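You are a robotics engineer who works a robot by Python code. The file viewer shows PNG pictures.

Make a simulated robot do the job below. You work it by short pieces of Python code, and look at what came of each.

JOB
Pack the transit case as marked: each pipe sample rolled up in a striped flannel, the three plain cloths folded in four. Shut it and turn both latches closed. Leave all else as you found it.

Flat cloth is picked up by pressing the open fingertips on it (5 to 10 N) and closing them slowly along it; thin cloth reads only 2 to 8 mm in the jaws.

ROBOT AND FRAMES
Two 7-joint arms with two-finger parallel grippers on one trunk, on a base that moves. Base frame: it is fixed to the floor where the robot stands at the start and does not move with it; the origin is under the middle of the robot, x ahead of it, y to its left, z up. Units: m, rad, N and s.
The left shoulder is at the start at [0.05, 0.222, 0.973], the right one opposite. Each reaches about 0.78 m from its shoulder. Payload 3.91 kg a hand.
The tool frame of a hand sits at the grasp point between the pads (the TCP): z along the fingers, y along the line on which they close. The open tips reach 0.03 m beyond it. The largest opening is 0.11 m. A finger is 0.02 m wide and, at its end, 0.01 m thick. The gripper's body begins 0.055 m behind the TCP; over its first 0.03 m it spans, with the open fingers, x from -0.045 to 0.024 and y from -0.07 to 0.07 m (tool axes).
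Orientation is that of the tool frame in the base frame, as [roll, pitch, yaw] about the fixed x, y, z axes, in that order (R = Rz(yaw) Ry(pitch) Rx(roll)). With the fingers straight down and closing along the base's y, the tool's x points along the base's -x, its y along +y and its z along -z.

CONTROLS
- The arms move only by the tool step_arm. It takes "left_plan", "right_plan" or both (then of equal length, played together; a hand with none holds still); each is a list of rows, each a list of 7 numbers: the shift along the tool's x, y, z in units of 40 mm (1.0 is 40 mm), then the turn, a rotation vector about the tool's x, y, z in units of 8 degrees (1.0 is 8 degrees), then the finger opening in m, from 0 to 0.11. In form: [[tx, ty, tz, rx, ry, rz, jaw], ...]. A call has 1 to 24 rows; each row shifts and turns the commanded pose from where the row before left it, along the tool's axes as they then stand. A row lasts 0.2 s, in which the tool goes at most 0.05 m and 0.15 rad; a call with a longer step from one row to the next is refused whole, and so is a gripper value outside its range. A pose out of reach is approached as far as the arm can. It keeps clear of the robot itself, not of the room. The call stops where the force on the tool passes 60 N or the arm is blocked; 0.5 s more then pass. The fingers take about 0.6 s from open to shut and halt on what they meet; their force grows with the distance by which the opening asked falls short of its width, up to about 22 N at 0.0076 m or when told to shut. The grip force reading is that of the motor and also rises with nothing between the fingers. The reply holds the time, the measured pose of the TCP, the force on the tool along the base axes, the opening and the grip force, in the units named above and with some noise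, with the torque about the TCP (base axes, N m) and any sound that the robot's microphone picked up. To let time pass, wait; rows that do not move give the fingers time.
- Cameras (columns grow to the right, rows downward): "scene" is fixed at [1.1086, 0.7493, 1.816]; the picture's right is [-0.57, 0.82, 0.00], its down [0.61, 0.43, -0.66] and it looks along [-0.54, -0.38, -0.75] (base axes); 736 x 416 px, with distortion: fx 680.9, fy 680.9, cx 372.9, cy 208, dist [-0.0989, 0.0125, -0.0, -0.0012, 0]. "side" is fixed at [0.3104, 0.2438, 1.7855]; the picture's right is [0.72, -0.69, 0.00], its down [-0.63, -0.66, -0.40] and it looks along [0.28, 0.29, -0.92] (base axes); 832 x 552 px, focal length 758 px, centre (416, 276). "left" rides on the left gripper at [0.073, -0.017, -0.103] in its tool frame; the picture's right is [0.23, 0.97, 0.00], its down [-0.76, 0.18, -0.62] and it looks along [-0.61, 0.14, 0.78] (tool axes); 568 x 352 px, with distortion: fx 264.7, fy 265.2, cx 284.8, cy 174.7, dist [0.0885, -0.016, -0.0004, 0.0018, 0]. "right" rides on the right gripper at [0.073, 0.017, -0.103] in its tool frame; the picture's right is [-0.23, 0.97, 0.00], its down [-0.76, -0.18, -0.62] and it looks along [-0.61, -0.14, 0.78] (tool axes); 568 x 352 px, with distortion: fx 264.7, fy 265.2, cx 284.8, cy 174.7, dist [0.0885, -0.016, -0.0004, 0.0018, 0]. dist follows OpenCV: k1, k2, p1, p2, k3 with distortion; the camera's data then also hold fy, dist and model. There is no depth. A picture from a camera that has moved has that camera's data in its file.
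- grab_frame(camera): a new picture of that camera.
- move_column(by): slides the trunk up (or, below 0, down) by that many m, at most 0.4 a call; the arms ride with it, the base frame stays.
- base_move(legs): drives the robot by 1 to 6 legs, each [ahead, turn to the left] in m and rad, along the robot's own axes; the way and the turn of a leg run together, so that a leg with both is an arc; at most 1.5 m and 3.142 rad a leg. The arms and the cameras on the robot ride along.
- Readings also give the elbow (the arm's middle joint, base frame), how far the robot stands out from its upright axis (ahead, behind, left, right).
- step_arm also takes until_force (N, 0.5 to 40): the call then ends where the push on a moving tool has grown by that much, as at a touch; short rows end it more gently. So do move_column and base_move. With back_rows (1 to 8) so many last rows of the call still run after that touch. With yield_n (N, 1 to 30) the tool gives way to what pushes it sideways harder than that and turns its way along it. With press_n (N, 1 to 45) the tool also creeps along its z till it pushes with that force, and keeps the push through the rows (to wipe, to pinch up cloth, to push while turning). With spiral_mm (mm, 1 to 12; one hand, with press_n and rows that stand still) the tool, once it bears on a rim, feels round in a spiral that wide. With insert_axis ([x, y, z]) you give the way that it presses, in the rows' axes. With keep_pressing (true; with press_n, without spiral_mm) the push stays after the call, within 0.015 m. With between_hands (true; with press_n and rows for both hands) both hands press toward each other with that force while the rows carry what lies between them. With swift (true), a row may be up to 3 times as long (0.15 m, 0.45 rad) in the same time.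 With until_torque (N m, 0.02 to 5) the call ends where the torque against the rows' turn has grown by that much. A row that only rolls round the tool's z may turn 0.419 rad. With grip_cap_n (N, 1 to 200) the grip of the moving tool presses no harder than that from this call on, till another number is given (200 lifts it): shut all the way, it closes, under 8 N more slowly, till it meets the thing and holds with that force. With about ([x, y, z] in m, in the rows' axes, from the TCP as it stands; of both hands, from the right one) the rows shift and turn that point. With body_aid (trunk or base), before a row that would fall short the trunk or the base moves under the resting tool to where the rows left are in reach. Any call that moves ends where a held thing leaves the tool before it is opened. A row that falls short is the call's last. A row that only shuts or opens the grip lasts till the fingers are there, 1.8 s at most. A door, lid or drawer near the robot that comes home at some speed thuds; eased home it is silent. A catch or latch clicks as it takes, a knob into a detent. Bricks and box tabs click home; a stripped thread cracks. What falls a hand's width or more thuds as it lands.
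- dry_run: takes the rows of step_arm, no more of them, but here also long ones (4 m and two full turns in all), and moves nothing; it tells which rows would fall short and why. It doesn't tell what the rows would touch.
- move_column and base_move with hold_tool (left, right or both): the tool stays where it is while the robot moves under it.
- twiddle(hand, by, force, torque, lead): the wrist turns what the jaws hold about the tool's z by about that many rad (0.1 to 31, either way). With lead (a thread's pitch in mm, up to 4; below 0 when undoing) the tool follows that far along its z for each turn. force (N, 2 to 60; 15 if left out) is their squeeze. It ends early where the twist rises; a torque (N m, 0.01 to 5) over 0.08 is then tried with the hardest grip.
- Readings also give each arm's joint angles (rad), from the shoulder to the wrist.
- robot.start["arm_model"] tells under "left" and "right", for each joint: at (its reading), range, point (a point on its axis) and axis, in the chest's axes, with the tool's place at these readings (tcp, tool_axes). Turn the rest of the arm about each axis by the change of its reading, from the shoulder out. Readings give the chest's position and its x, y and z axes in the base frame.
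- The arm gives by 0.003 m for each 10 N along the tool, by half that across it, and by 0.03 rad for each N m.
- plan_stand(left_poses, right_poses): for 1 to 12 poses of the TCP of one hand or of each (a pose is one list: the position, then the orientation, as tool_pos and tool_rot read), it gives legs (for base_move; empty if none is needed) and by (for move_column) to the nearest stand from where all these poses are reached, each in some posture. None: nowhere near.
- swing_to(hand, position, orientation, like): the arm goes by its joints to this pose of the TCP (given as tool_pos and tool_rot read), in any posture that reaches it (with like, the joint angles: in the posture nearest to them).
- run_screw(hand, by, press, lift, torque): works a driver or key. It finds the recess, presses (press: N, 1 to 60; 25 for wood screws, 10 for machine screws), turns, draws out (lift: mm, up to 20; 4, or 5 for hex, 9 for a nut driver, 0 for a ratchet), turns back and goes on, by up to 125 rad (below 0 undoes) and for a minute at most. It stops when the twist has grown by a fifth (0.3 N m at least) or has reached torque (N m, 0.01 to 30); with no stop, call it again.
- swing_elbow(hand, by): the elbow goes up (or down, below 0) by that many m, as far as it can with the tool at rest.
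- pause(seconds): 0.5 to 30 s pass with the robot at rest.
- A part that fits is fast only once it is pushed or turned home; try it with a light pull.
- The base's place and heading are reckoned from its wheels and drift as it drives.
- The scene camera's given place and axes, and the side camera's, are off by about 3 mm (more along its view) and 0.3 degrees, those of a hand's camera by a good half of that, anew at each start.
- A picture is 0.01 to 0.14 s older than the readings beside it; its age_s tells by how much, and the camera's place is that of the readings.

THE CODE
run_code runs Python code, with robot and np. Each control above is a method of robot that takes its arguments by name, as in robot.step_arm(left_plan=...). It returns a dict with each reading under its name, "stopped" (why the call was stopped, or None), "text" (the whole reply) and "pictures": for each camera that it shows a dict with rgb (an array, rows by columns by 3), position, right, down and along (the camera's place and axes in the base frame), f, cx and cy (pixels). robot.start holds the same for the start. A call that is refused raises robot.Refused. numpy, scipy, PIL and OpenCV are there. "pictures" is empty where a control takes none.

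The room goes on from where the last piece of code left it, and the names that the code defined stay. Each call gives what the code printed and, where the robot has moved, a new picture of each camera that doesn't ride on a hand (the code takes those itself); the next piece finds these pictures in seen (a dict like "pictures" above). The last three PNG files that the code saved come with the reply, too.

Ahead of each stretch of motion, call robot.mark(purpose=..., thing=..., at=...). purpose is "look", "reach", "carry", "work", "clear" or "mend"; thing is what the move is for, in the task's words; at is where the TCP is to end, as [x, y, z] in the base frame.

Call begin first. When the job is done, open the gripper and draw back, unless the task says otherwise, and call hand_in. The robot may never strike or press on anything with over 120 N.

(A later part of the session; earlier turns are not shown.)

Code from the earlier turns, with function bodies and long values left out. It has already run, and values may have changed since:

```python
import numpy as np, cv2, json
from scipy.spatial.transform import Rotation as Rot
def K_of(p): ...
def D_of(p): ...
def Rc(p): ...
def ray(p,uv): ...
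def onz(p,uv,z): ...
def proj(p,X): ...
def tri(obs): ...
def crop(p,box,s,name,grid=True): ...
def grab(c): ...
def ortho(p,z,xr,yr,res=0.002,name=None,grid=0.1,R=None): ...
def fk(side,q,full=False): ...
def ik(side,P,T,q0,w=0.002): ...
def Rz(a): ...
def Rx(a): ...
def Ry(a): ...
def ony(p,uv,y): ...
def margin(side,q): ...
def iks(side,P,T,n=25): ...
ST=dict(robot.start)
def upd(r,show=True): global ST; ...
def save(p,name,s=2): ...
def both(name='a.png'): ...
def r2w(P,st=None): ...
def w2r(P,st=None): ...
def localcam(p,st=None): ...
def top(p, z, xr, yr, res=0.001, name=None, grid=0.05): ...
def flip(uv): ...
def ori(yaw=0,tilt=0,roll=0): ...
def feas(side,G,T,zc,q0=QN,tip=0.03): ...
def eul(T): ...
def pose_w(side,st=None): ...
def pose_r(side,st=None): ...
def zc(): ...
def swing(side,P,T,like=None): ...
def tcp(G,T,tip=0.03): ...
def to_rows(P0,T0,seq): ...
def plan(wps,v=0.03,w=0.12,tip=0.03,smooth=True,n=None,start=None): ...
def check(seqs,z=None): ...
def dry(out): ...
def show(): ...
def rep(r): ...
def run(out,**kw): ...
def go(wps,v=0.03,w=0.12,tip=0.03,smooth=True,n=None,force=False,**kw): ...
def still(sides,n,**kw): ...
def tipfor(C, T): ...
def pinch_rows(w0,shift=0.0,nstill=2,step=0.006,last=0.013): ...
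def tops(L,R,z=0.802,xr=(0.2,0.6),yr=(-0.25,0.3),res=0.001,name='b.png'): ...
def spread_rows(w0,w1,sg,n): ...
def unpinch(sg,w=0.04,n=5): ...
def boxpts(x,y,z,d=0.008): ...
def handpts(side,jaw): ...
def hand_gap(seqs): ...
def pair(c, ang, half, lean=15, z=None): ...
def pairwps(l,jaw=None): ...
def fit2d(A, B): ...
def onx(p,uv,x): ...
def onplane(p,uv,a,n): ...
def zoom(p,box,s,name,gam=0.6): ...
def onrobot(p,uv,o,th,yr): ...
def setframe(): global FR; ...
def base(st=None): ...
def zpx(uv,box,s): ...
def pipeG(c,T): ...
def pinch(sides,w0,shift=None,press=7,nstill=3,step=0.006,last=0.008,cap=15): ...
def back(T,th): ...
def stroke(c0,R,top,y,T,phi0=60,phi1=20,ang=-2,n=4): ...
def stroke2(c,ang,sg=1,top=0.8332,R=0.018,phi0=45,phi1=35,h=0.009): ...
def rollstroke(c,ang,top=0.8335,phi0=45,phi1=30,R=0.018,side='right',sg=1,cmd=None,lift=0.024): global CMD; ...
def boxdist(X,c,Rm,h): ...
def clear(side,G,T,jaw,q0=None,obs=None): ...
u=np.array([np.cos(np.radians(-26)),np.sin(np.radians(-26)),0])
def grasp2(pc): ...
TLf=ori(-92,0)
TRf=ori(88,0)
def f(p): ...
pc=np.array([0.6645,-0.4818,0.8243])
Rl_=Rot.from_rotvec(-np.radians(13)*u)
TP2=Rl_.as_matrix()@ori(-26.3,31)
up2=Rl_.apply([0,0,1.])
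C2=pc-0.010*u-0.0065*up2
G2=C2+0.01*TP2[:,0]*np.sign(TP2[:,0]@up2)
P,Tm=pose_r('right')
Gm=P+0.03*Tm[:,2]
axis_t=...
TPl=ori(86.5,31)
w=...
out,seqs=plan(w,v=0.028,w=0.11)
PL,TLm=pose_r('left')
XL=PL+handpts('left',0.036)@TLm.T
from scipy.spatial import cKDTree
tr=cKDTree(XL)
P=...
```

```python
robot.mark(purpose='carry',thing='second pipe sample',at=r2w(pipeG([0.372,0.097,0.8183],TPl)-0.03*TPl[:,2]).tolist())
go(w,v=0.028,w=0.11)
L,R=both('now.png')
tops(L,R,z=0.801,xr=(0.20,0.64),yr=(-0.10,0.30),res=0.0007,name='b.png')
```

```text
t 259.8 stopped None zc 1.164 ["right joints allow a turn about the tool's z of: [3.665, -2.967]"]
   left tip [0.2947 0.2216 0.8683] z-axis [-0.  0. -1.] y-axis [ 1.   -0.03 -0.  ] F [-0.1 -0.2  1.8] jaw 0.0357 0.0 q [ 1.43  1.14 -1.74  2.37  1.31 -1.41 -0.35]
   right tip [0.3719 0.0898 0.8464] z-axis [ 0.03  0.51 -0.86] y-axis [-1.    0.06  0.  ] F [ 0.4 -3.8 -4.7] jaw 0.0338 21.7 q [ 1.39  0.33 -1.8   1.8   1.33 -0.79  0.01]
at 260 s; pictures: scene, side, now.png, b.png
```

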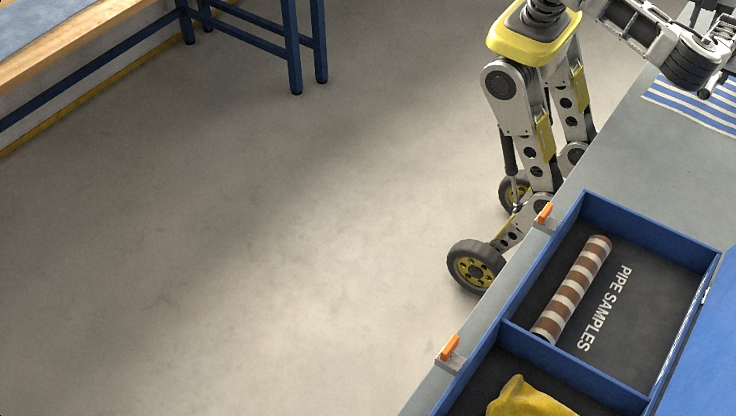

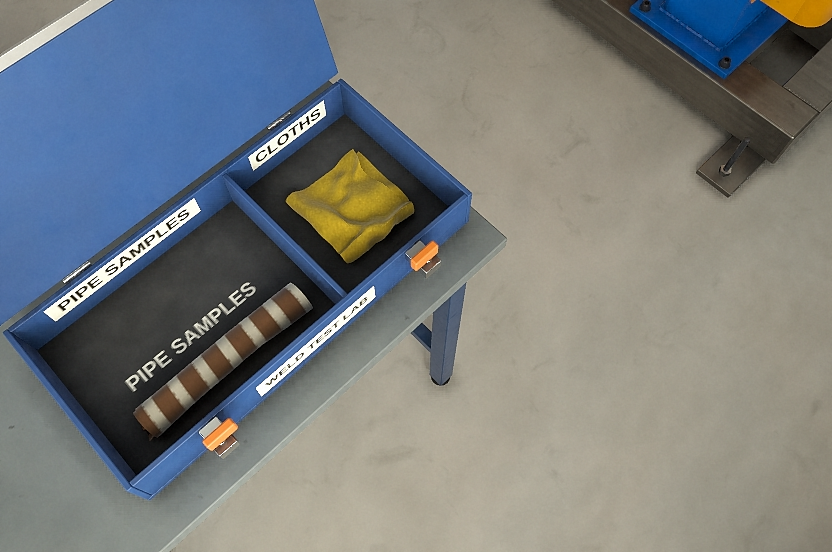

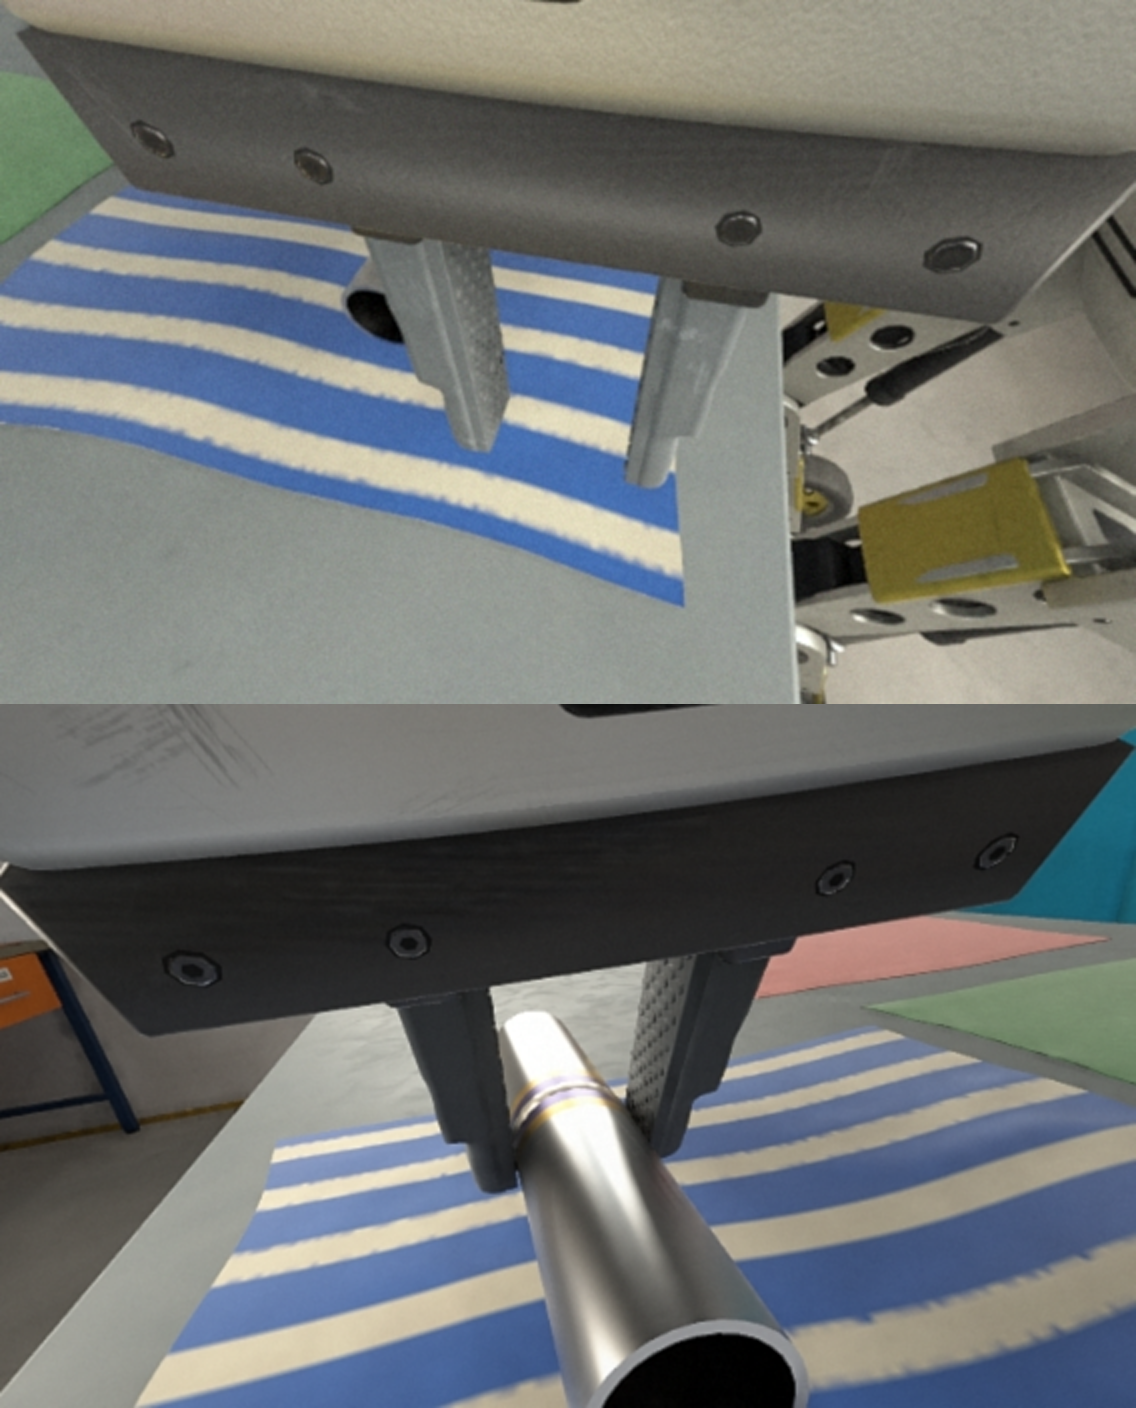

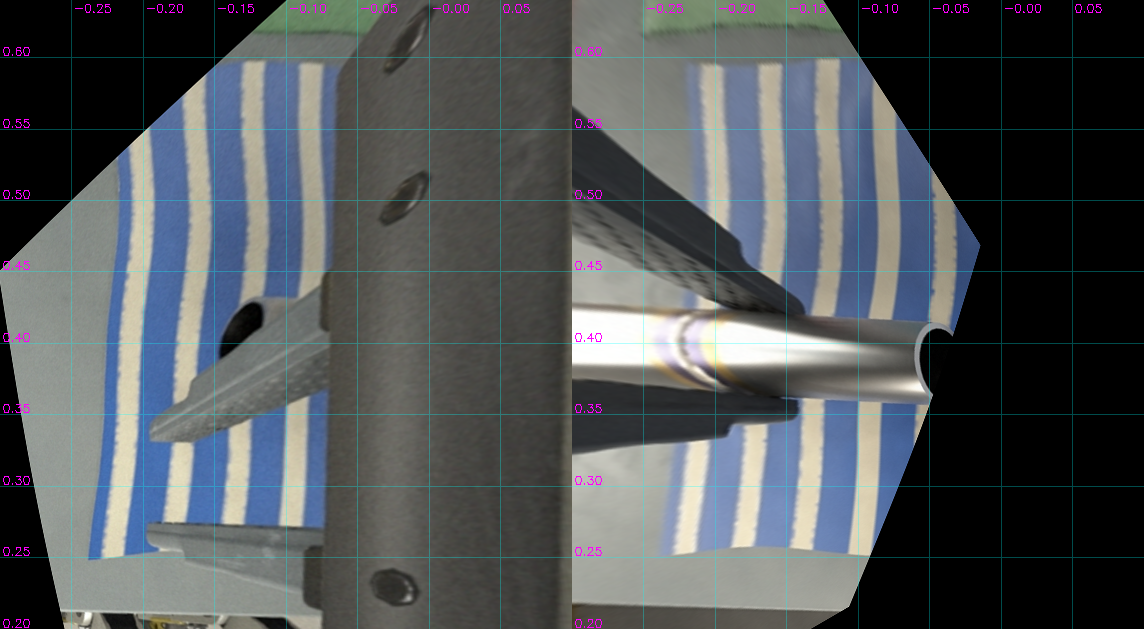

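```python
TPl=ori(87,31)
Gp=pipeG([0.372,0.096,0.8188],TPl)
go({'right':[(Gp,TPl)]},v=0.008)
print('down F',ST['right_wrist_force'])
```

```text
t 261.1 stopped None zc 1.164 ["right joints allow a turn about the tool's z of: [3.665, -3.142]"]
   left tip [0.2947 0.2217 0.8683] z-axis [-0.  0. -1.] y-axis [ 1.   -0.03 -0.  ] F [ 0.3 -0.2  1.6] jaw 0.0357 0.1 q [ 1.43  1.14 -1.74  2.37  1.31 -1.41 -0.35]
   right tip [0.3718 0.0943 0.8178] z-axis [ 0.03  0.52 -0.86] y-axis [-1.    0.05 -0.  ] F [ 0.  -4.  -2.8] jaw 0.0338 21.8 q [ 1.35  0.3  -1.85  1.75  1.28 -0.74 -0.  ]
down F [4.0, 0.5, -2.8]
at 261 s; pictures: scene, side
```

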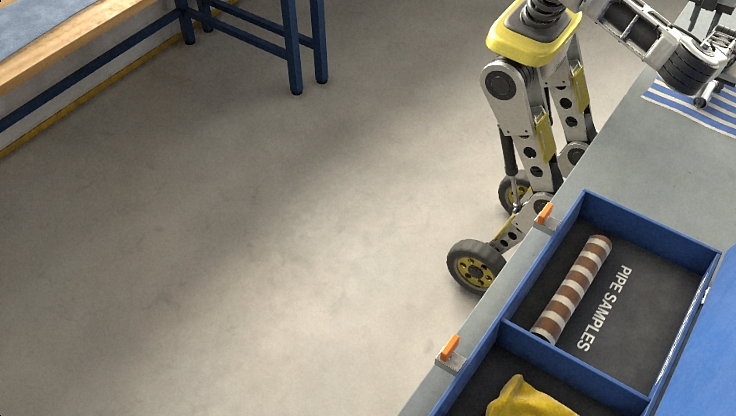

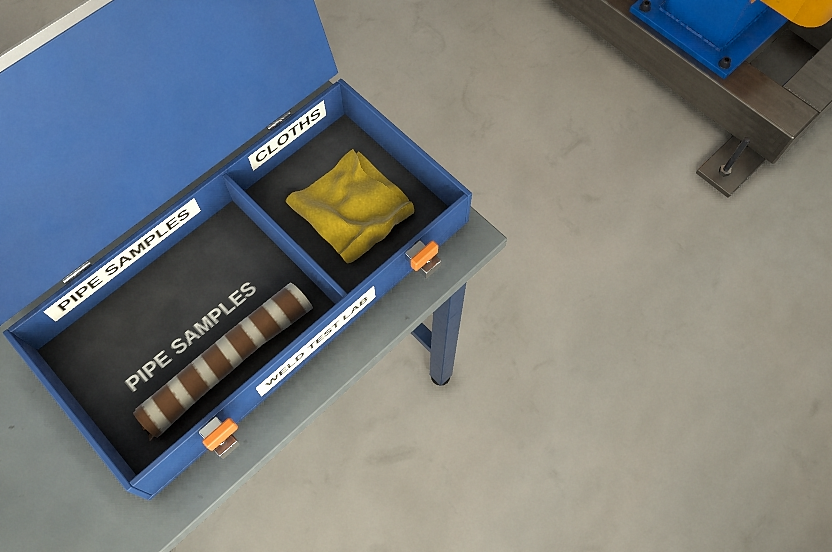

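```python
P,Tm=pose_r('right'); dz=(Tm.T@np.array([0,0,-0.001])/0.04).tolist()
robot.mark(purpose='clear',thing='second pipe sample',at=r2w([0.36,0.06,0.885]).tolist())
run({'right':[dz+[0,0,0,0.0],[0,0,0,0,0,0,0.034],[0,0,0,0,0,0,0.041],[0,0,0,0,0,0,0.048]]})
P,Tm=pose_r('right'); Gm=P+0.03*Tm[:,2]
go({'right':[(Gm+[0,-0.012,0.032],TPl,0.05)]},v=0.02)
robot.mark(purpose='reach',thing='near corners of the blue striped flannel',at=r2w([0.273,-0.008,0.831]).tolist())
w={'right':[([0.335,0.04,0.862],ori(88,16),0.04),([0.275,-0.008,0.835],TRf,0.034)],
   'left':[([0.288,0.221,0.855],TLf,0.034),([0.277,0.22,0.835],TLf,0.034)]}
out,seqs=plan(w,v=0.022,w=0.11); print(check(seqs))
go(w,v=0.022,w=0.11)
L,R=both('now.png')
tops(L,R,z=0.801,xr=(0.20,0.45),yr=(-0.08,0.28),res=0.0006,name='b.png')
```

```text
t 261.9 stopped None zc 1.164 ["right joints allow a turn about the tool's z of: [3.665, -3.142]"]
   left tip [0.2947 0.2217 0.8682] z-axis [-0.  0. -1.] y-axis [ 1.   -0.03 -0.  ] F [ 0.3 -0.   1.6] jaw 0.0357 0.0 q [ 1.43  1.14 -1.74  2.37  1.31 -1.41 -0.35]
   right tip [0.3725 0.0941 0.817 ] z-axis [ 0.03  0.52 -0.86] y-axis [-1.    0.05 -0.  ] F [ 0.8 -2.7 -1.5] jaw 0.0478 0.2 q [ 1.34  0.3  -1.85  1.74  1.29 -0.73 -0.01]
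t 262.8 stopped None zc 1.164 ["right joints allow a turn about the tool's z of: [3.142, -2.967]"]
   left tip [0.2947 0.2217 0.8682] z-axis [-0.  0. -1.] y-axis [ 1.   -0.03 -0.  ] F [ 0.2 -0.1  1.6] jaw 0.0357 0.1 q [ 1.43  1.14 -1.74  2.37  1.31 -1.41 -0.35]
   right tip [0.3719 0.0823 0.8489] z-axis [ 0.03  0.51 -0.86] y-axis [-1.    0.06  0.  ] F [ 2.  -4.  -1.4] jaw 0.0509 0.0 q [ 1.4   0.36 -1.81  1.82  1.34 -0.79  0.  ]
{'right': (np.float64(0.0), np.float64(0.43), array([ 1.56,  0.22, -1.96,  2.09,  1.36, -1.24,  0.36])), 'left': (np.float64(0.0), np.float64(0.12), array([ 1.34,  1.14, -1.81,  2.39,  1.17, -1.34, -0.3 ]))}
t 264.7 stopped None zc 1.163 ["left joints allow a turn about the tool's z of: [2.793, -3.316]", "right joints allow a turn about the tool's z of: [2.967, -3.316]"]
   left tip [0.2767 0.2203 0.8348] z-axis [-0.  0. -1.] y-axis [ 1.   -0.04 -0.  ] F [ 2.2 -1.6  0.5] jaw 0.0357 0.1 q [ 1.34  1.14 -1.8   2.39  1.18 -1.35 -0.3 ]
   right tip [ 0.2749 -0.0088  0.8356] z-axis [ 0. -0. -1.] y-axis [-1.    0.03 -0.  ] F [ 3.2 -0.1 -1.7] jaw 0.0339 0.0 q [ 1.57  0.22 -1.96  2.09  1.36 -1.24  0.37]
at 265 s; pictures: scene, side, now.png, b.png
```

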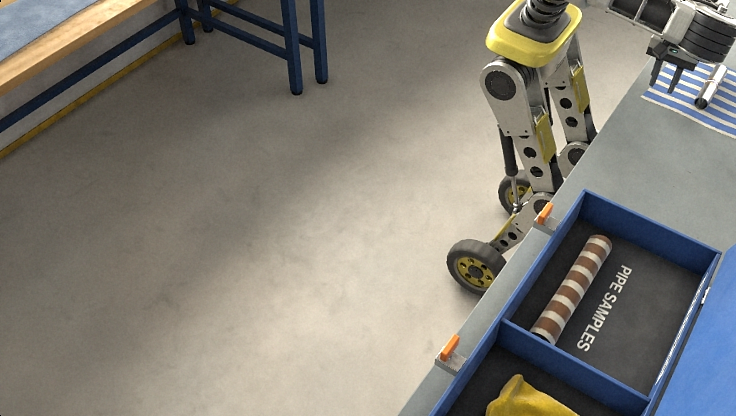

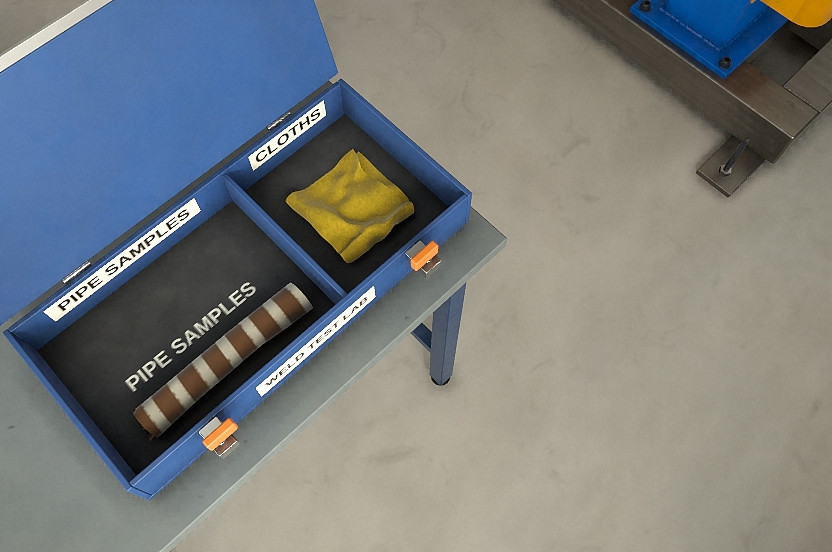

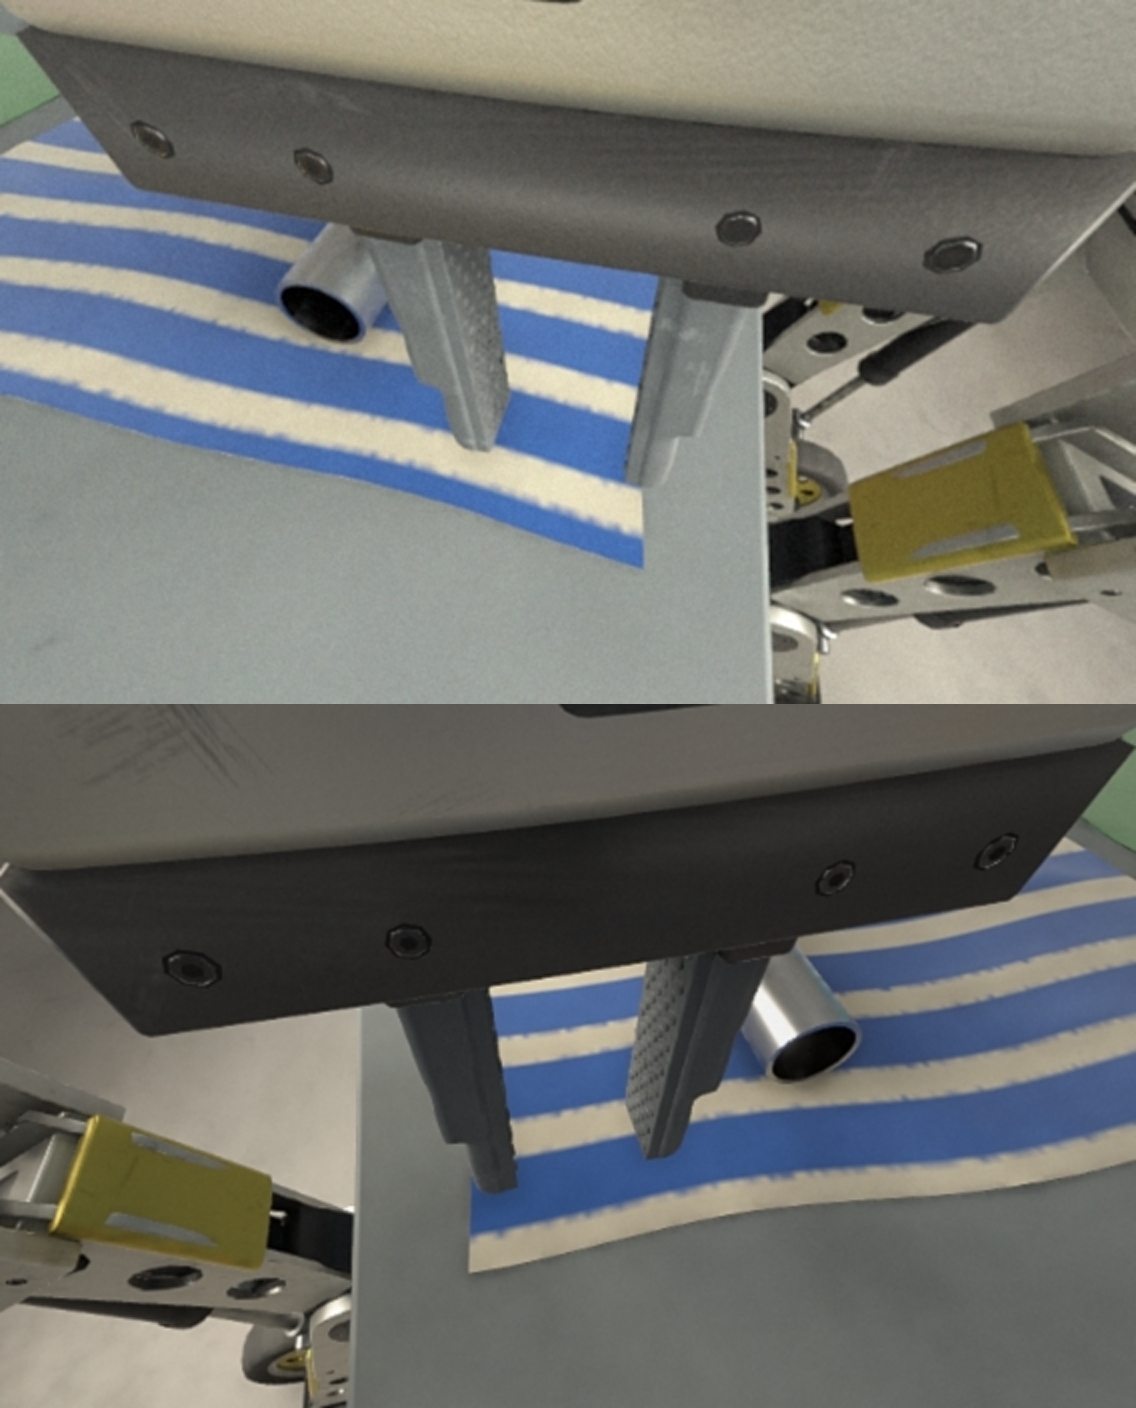

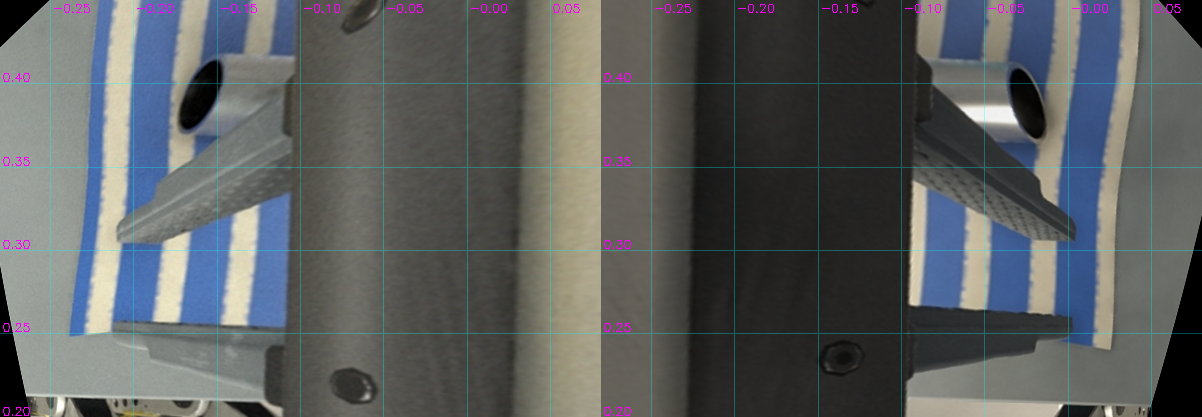

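```python
Ll=localcam(L);Rl=localcam(R)
print(onz(Ll,flip((322,310)),0.818),onz(Rl,flip((815,1052)),0.818))
robot.mark(purpose='reach',thing='near corners of the blue striped flannel',at=r2w([0.269,-0.009,0.831]).tolist())
go({'left':[([0.277,0.219,0.8025],TLf,0.034)],'right':[([0.269,-0.009,0.8025],TRf,0.034)]},v=0.012)
robot.mark(purpose='work',thing='pinch the near edge of the blue striped flannel',at=r2w([0.28,-0.009,0.831]).tolist())
pinch(['left','right'],0.034,{'left':0.8,'right':-0.8})
L,R=both('now.png')
```

```text
[0.3795 0.172  0.818 ] [0.3748 0.0136 0.818 ]
t 265.6 stopped None zc 1.164 ["left joints allow a turn about the tool's z of: [2.793, -3.316]", "right joints allow a turn about the tool's z of: [3.142, -3.491]"]
   left tip [0.277  0.2191 0.8021] z-axis [ 0.01 -0.   -1.  ] y-axis [ 1.   -0.03  0.01] F [ 0.  -0.7  2.3] jaw 0.0357 0.1 q [ 1.25  1.11 -1.84  2.34  1.06 -1.28 -0.28]
   right tip [ 0.2693 -0.0086  0.8023] z-axis [ 0. -0. -1.] y-axis [-1.    0.03 -0.  ] F [ 0.6 -0.7 -0.5] jaw 0.0339 0.2 q [ 1.51  0.2  -2.04  2.06  1.27 -1.19  0.39]
t 267.6 stopped None zc 1.164 ["left joints allow a turn about the tool's z of: [2.793, -3.316]", "right joints allow a turn about the tool's z of: [3.142, -3.316]"]
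   left tip [0.2874 0.2178 0.8009] z-axis [ 0.01 -0.   -1.  ] y-axis [ 1.   -0.03  0.01] F [-2.3  0.9  5.4] jaw 0.008 1.8 q [ 1.26  1.09 -1.83  2.3   1.09 -1.28 -0.31]
   right tip [ 0.2791 -0.0082  0.8012] z-axis [-0.  0. -1.] y-axis [-1.    0.03  0.  ] F [ 0.  -1.4  6.9] jaw 0.0069 1.1 q [ 1.5   0.21 -2.03  2.02  1.29 -1.18  0.34]
t 268.9 stopped None zc 1.164 ["left joints allow a turn about the tool's z of: [2.793, -3.316]", "right joints allow a turn about the tool's z of: [3.142, -3.316]"]
   left tip [0.2876 0.218  0.801 ] z-axis [ 0.01 -0.01 -1.  ] y-axis [ 1.   -0.03  0.01] F [-0.6 -0.8  3.4] jaw 0.0022 12.7 q [ 1.26  1.09 -1.83  2.3   1.08 -1.27 -0.31]
   right tip [ 0.2798 -0.0085  0.8013] z-axis [-0.01  0.01 -1.  ] y-axis [-1.    0.04  0.01] F [1.  0.1 1.5] jaw 0.0022 13.6 q [ 1.5   0.21 -2.03  2.02  1.3  -1.18  0.35]
at 269 s; pictures: scene, side, now.png
```

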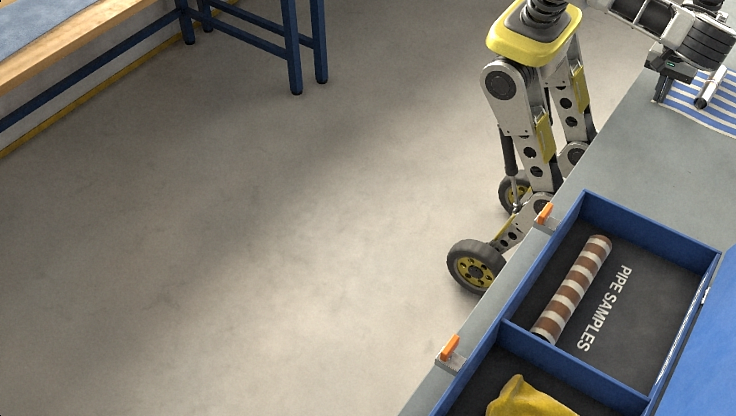

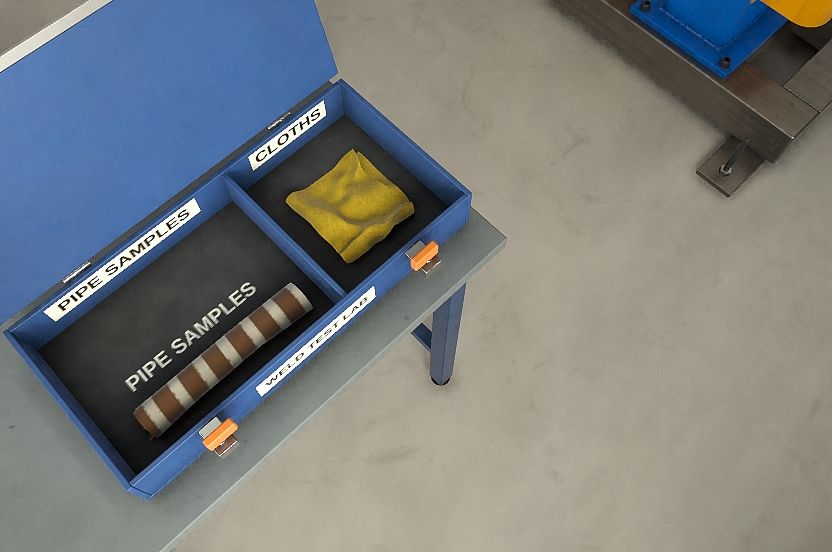

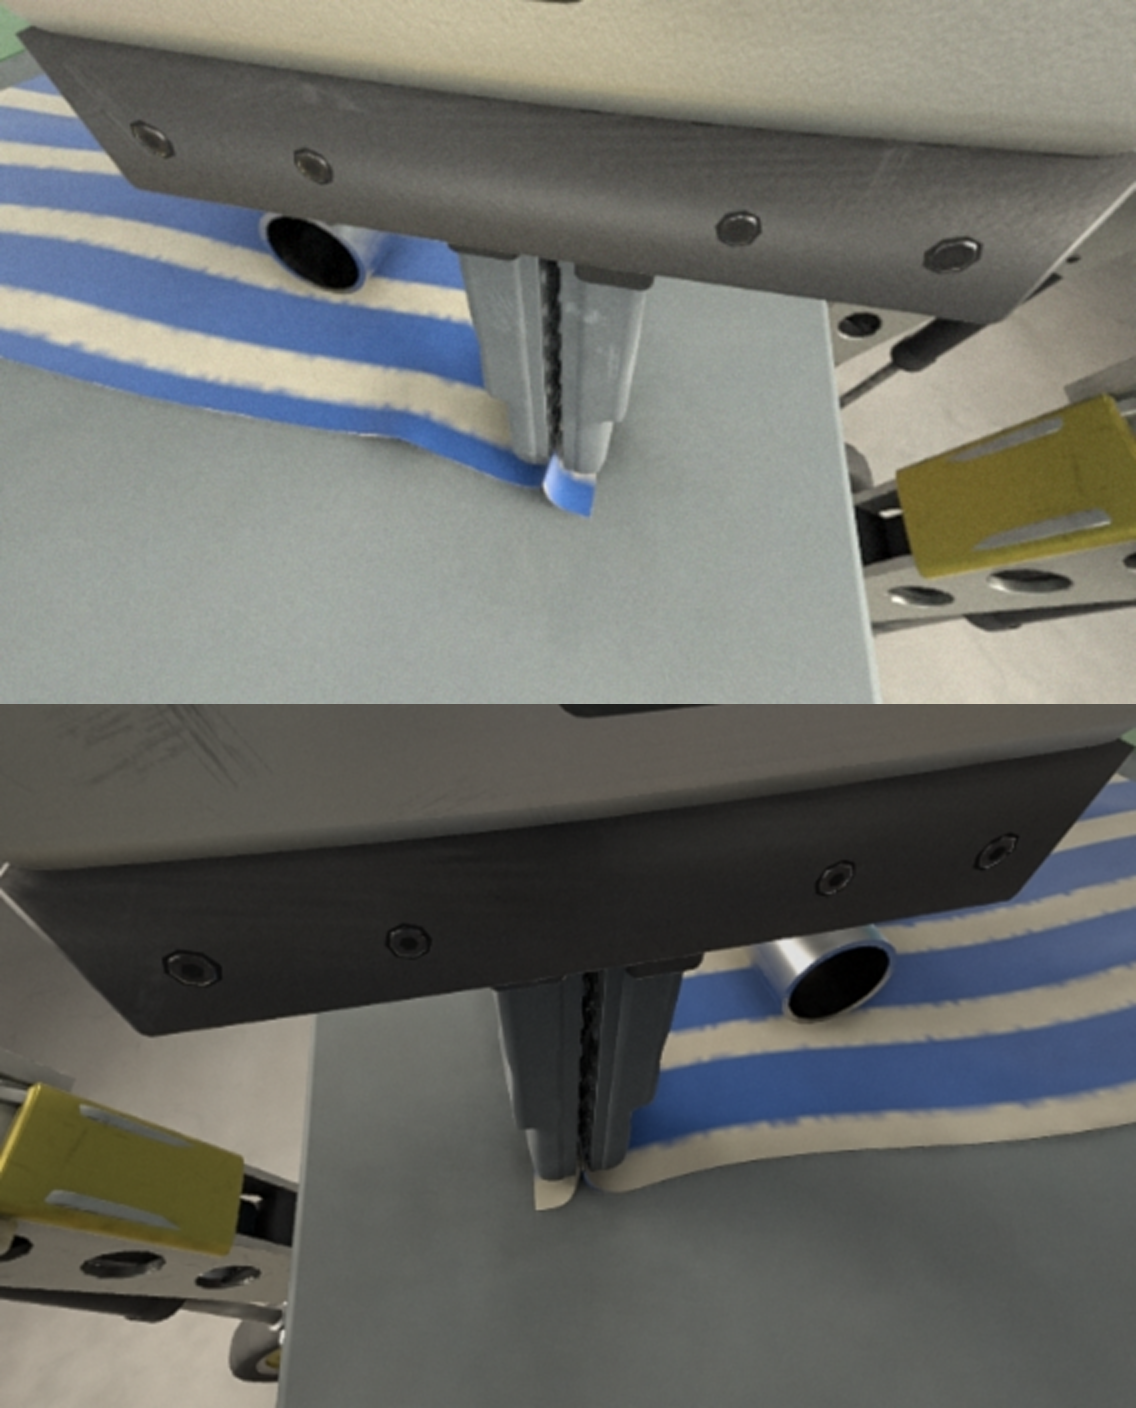

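```python
rel=[(-0.078,0.833,0),(-0.043,0.863,0),(-0.003,0.867,3),(0.024,0.850,8),(0.029,0.828,12),(0.025,0.812,15),(0.014,0.8075,15)]
def flapw(px,y0,T,sgn):
    return [([px+a,y0-0.05*(a+0.094)+sgn*0.0015*min(1,i),z],back(T,b)) for i,(a,z,b) in enumerate(rel)]
w={'left':flapw(0.381,0.218,TLf,1),'right':flapw(0.374,-0.0085,TRf,-1)}
robot.mark(purpose='work',thing='lay the blue flannel edge over the pipe sample',at=r2w(np.array(w['right'][-1][0])+[0.008,0,0.029]).tolist())
out,seqs=plan(w,v=0.012); print(check(seqs),len(out['left']))
go(w,v=0.012)
L,R=both('now.png')
sc=grab('scene'); crop(sc,(640,30,736,140),9,'a.png',False)
```

```text
{'left': (np.float64(0.0), np.float64(0.21), array([ 1.33,  0.78, -1.72,  1.65,  1.58, -1.44, -0.74])), 'right': (np.float64(0.0), np.float64(0.48), array([ 1.44,  0.21, -1.88,  1.43,  1.74, -1.31, -0.36]))} 18
t 273.0 stopped None zc 1.163 ["left joints allow a turn about the tool's z of: [2.269, -3.665]", "right joints allow a turn about the tool's z of: [3.665, -2.618]"]
   left tip [0.3951 0.2141 0.8068] z-axis [-0.26  0.   -0.97] y-axis [ 0.96 -0.04 -0.26] F [ 2.3 -4.3  1.4] jaw 0.0022 13.6 q [ 1.33  0.78 -1.71  1.65  1.58 -1.44 -0.74]
   right tip [ 0.388  -0.0151  0.8068] z-axis [-0.25  0.   -0.97] y-axis [-0.97  0.03  0.25] F [2.7 3.6 0.6] jaw 0.0022 13.1 q [ 1.44  0.22 -1.87  1.44  1.74 -1.31 -0.35]
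at 273 s; pictures: scene, side, now.png, a.png
```

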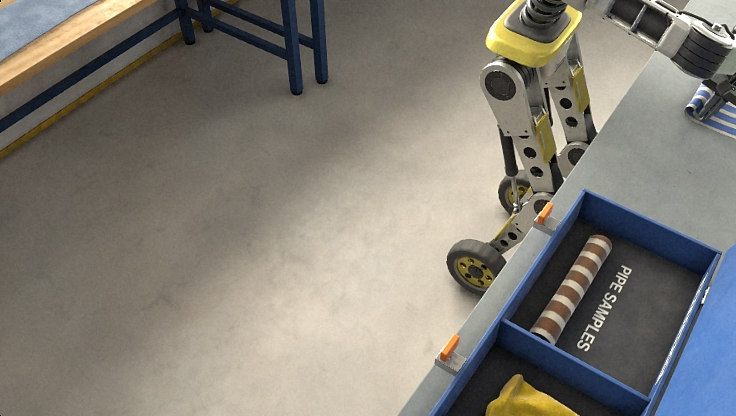

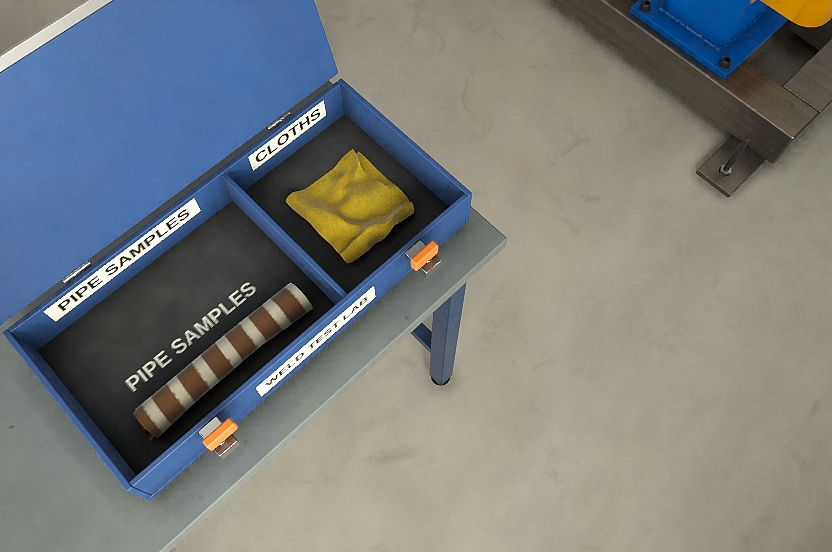

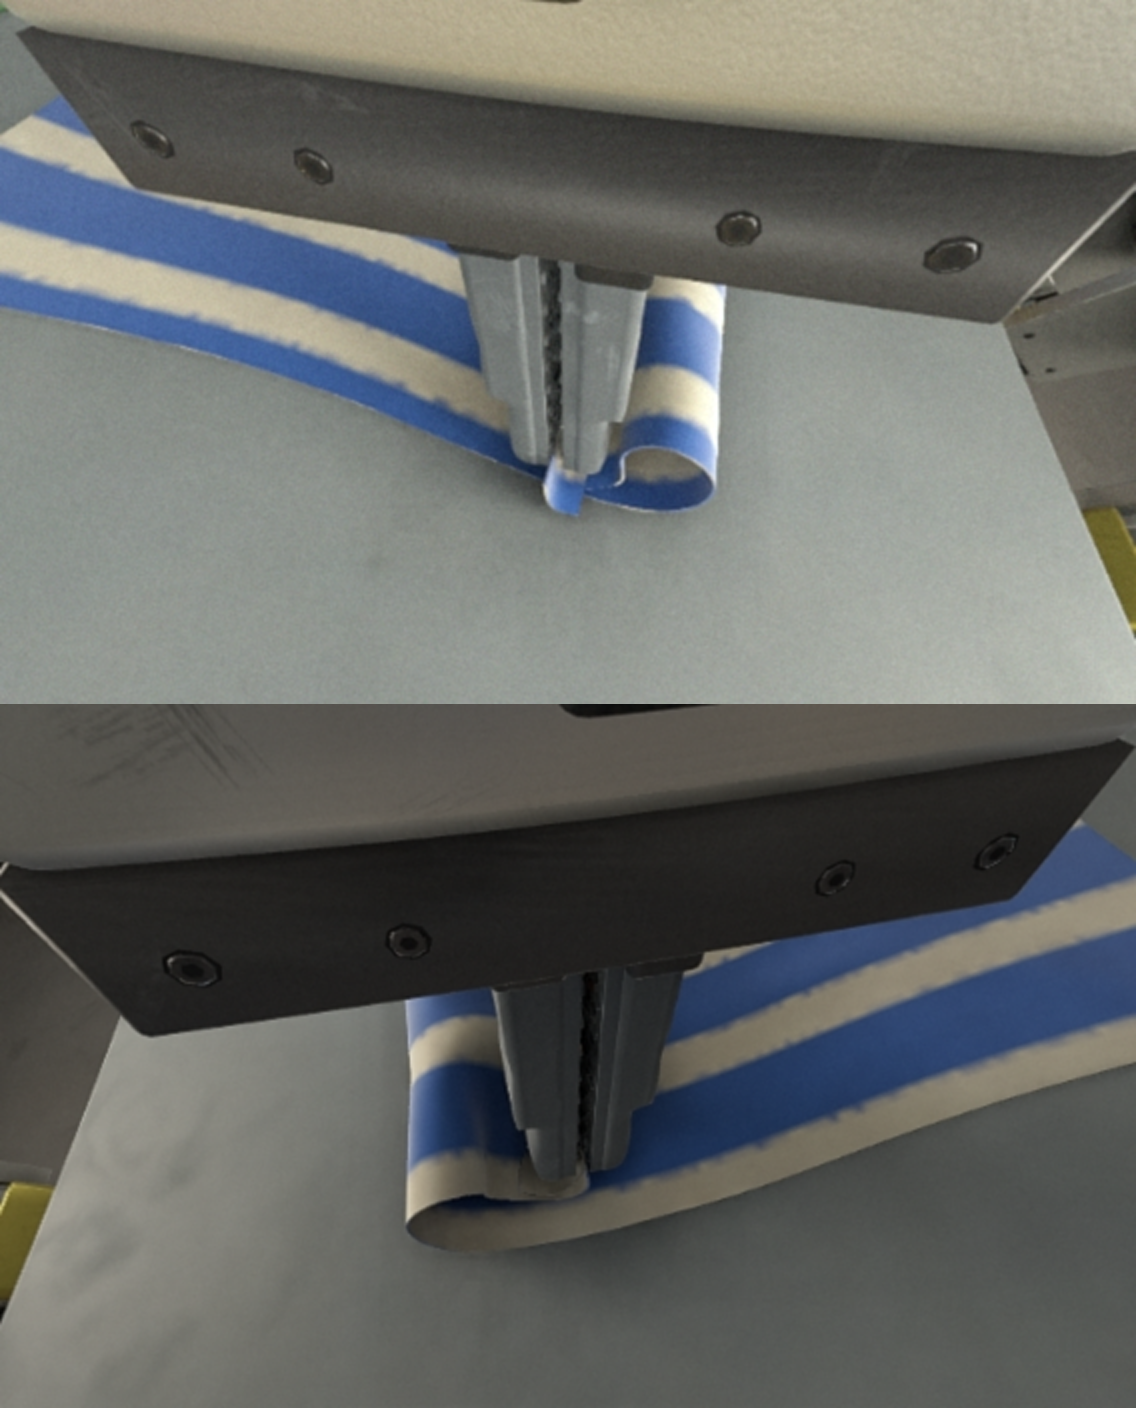

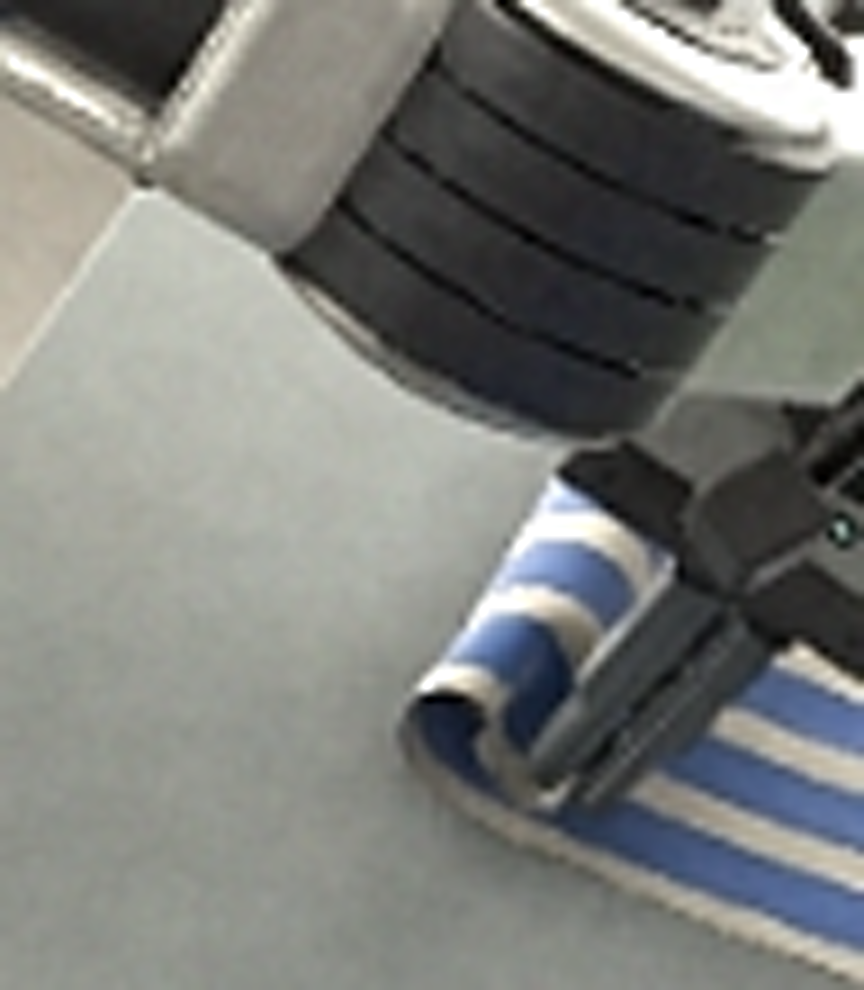

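```python
robot.mark(purpose='clear',thing='edge of the blue striped flannel',at=r2w([0.41,-0.03,0.89]).tolist())
run({'left':[[0,0.05,0,0,0,0,0.012],[0,0.08,0,0,0,0,0.02],[0,0,-0.05,0,0,0,0.02]],'right':[[0,-0.05,0,0,0,0,0.012],[0,-0.08,0,0,0,0,0.02],[0,0,-0.05,0,0,0,0.02]]})
go({'left':[([0.408,0.216,0.83],back(TLf,13),0.022),([0.412,0.214,0.862],back(TLf,6),0.03)],
    'right':[([0.401,-0.017,0.83],back(TRf,13),0.022),([0.408,-0.035,0.862],back(TRf,6),0.03)]},v=0.022)
L,R=both('now.png')
sc=grab('scene'); crop(sc,(640,30,736,140),9,'a.png',False)
print(ST['stands out'])
```

```text
t 274.1 stopped None zc 1.162 ["left joints allow a turn about the tool's z of: [2.094, -3.665]", "right joints allow a turn about the tool's z of: [3.491, -2.618]"]
   left tip [0.4001 0.2148 0.8071] z-axis [-0.26  0.   -0.97] y-axis [ 0.96 -0.04 -0.26] F [-1.3  0.9 -0.5] jaw 0.0202 0.1 q [ 1.33  0.77 -1.71  1.62  1.58 -1.45 -0.76]
   right tip [ 0.3936 -0.0156  0.8067] z-axis [-0.26 -0.   -0.97] y-axis [-0.96  0.03  0.26] F [ 2.9 -1.9 -0.2] jaw 0.0203 0.1 q [ 1.45  0.2  -1.89  1.4   1.77 -1.31 -0.38]
t 275.1 stopped None zc 1.164 ["left joints allow a turn about the tool's z of: [2.269, -3.665]", "right joints allow a turn about the tool's z of: [3.316, -2.618]"]
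   left tip [0.4123 0.2134 0.8617] z-axis [-0.11  0.   -0.99] y-axis [ 0.99 -0.03 -0.11] F [ 0.4 -0.  -1. ] jaw 0.0304 0.1 q [ 1.44  0.86 -1.68  1.8   1.52 -1.46 -0.65]
   right tip [ 0.4079 -0.0354  0.8624] z-axis [-0.1 -0.  -1. ] y-axis [-0.99  0.04  0.1 ] F [ 2.1 -2.   0. ] jaw 0.0304 0.1 q [ 1.6   0.32 -1.87  1.63  1.67 -1.31 -0.25]
[0.49, 0.29, 0.5, 0.36]
at 275 s; pictures: scene, side, now.png, a.png
```

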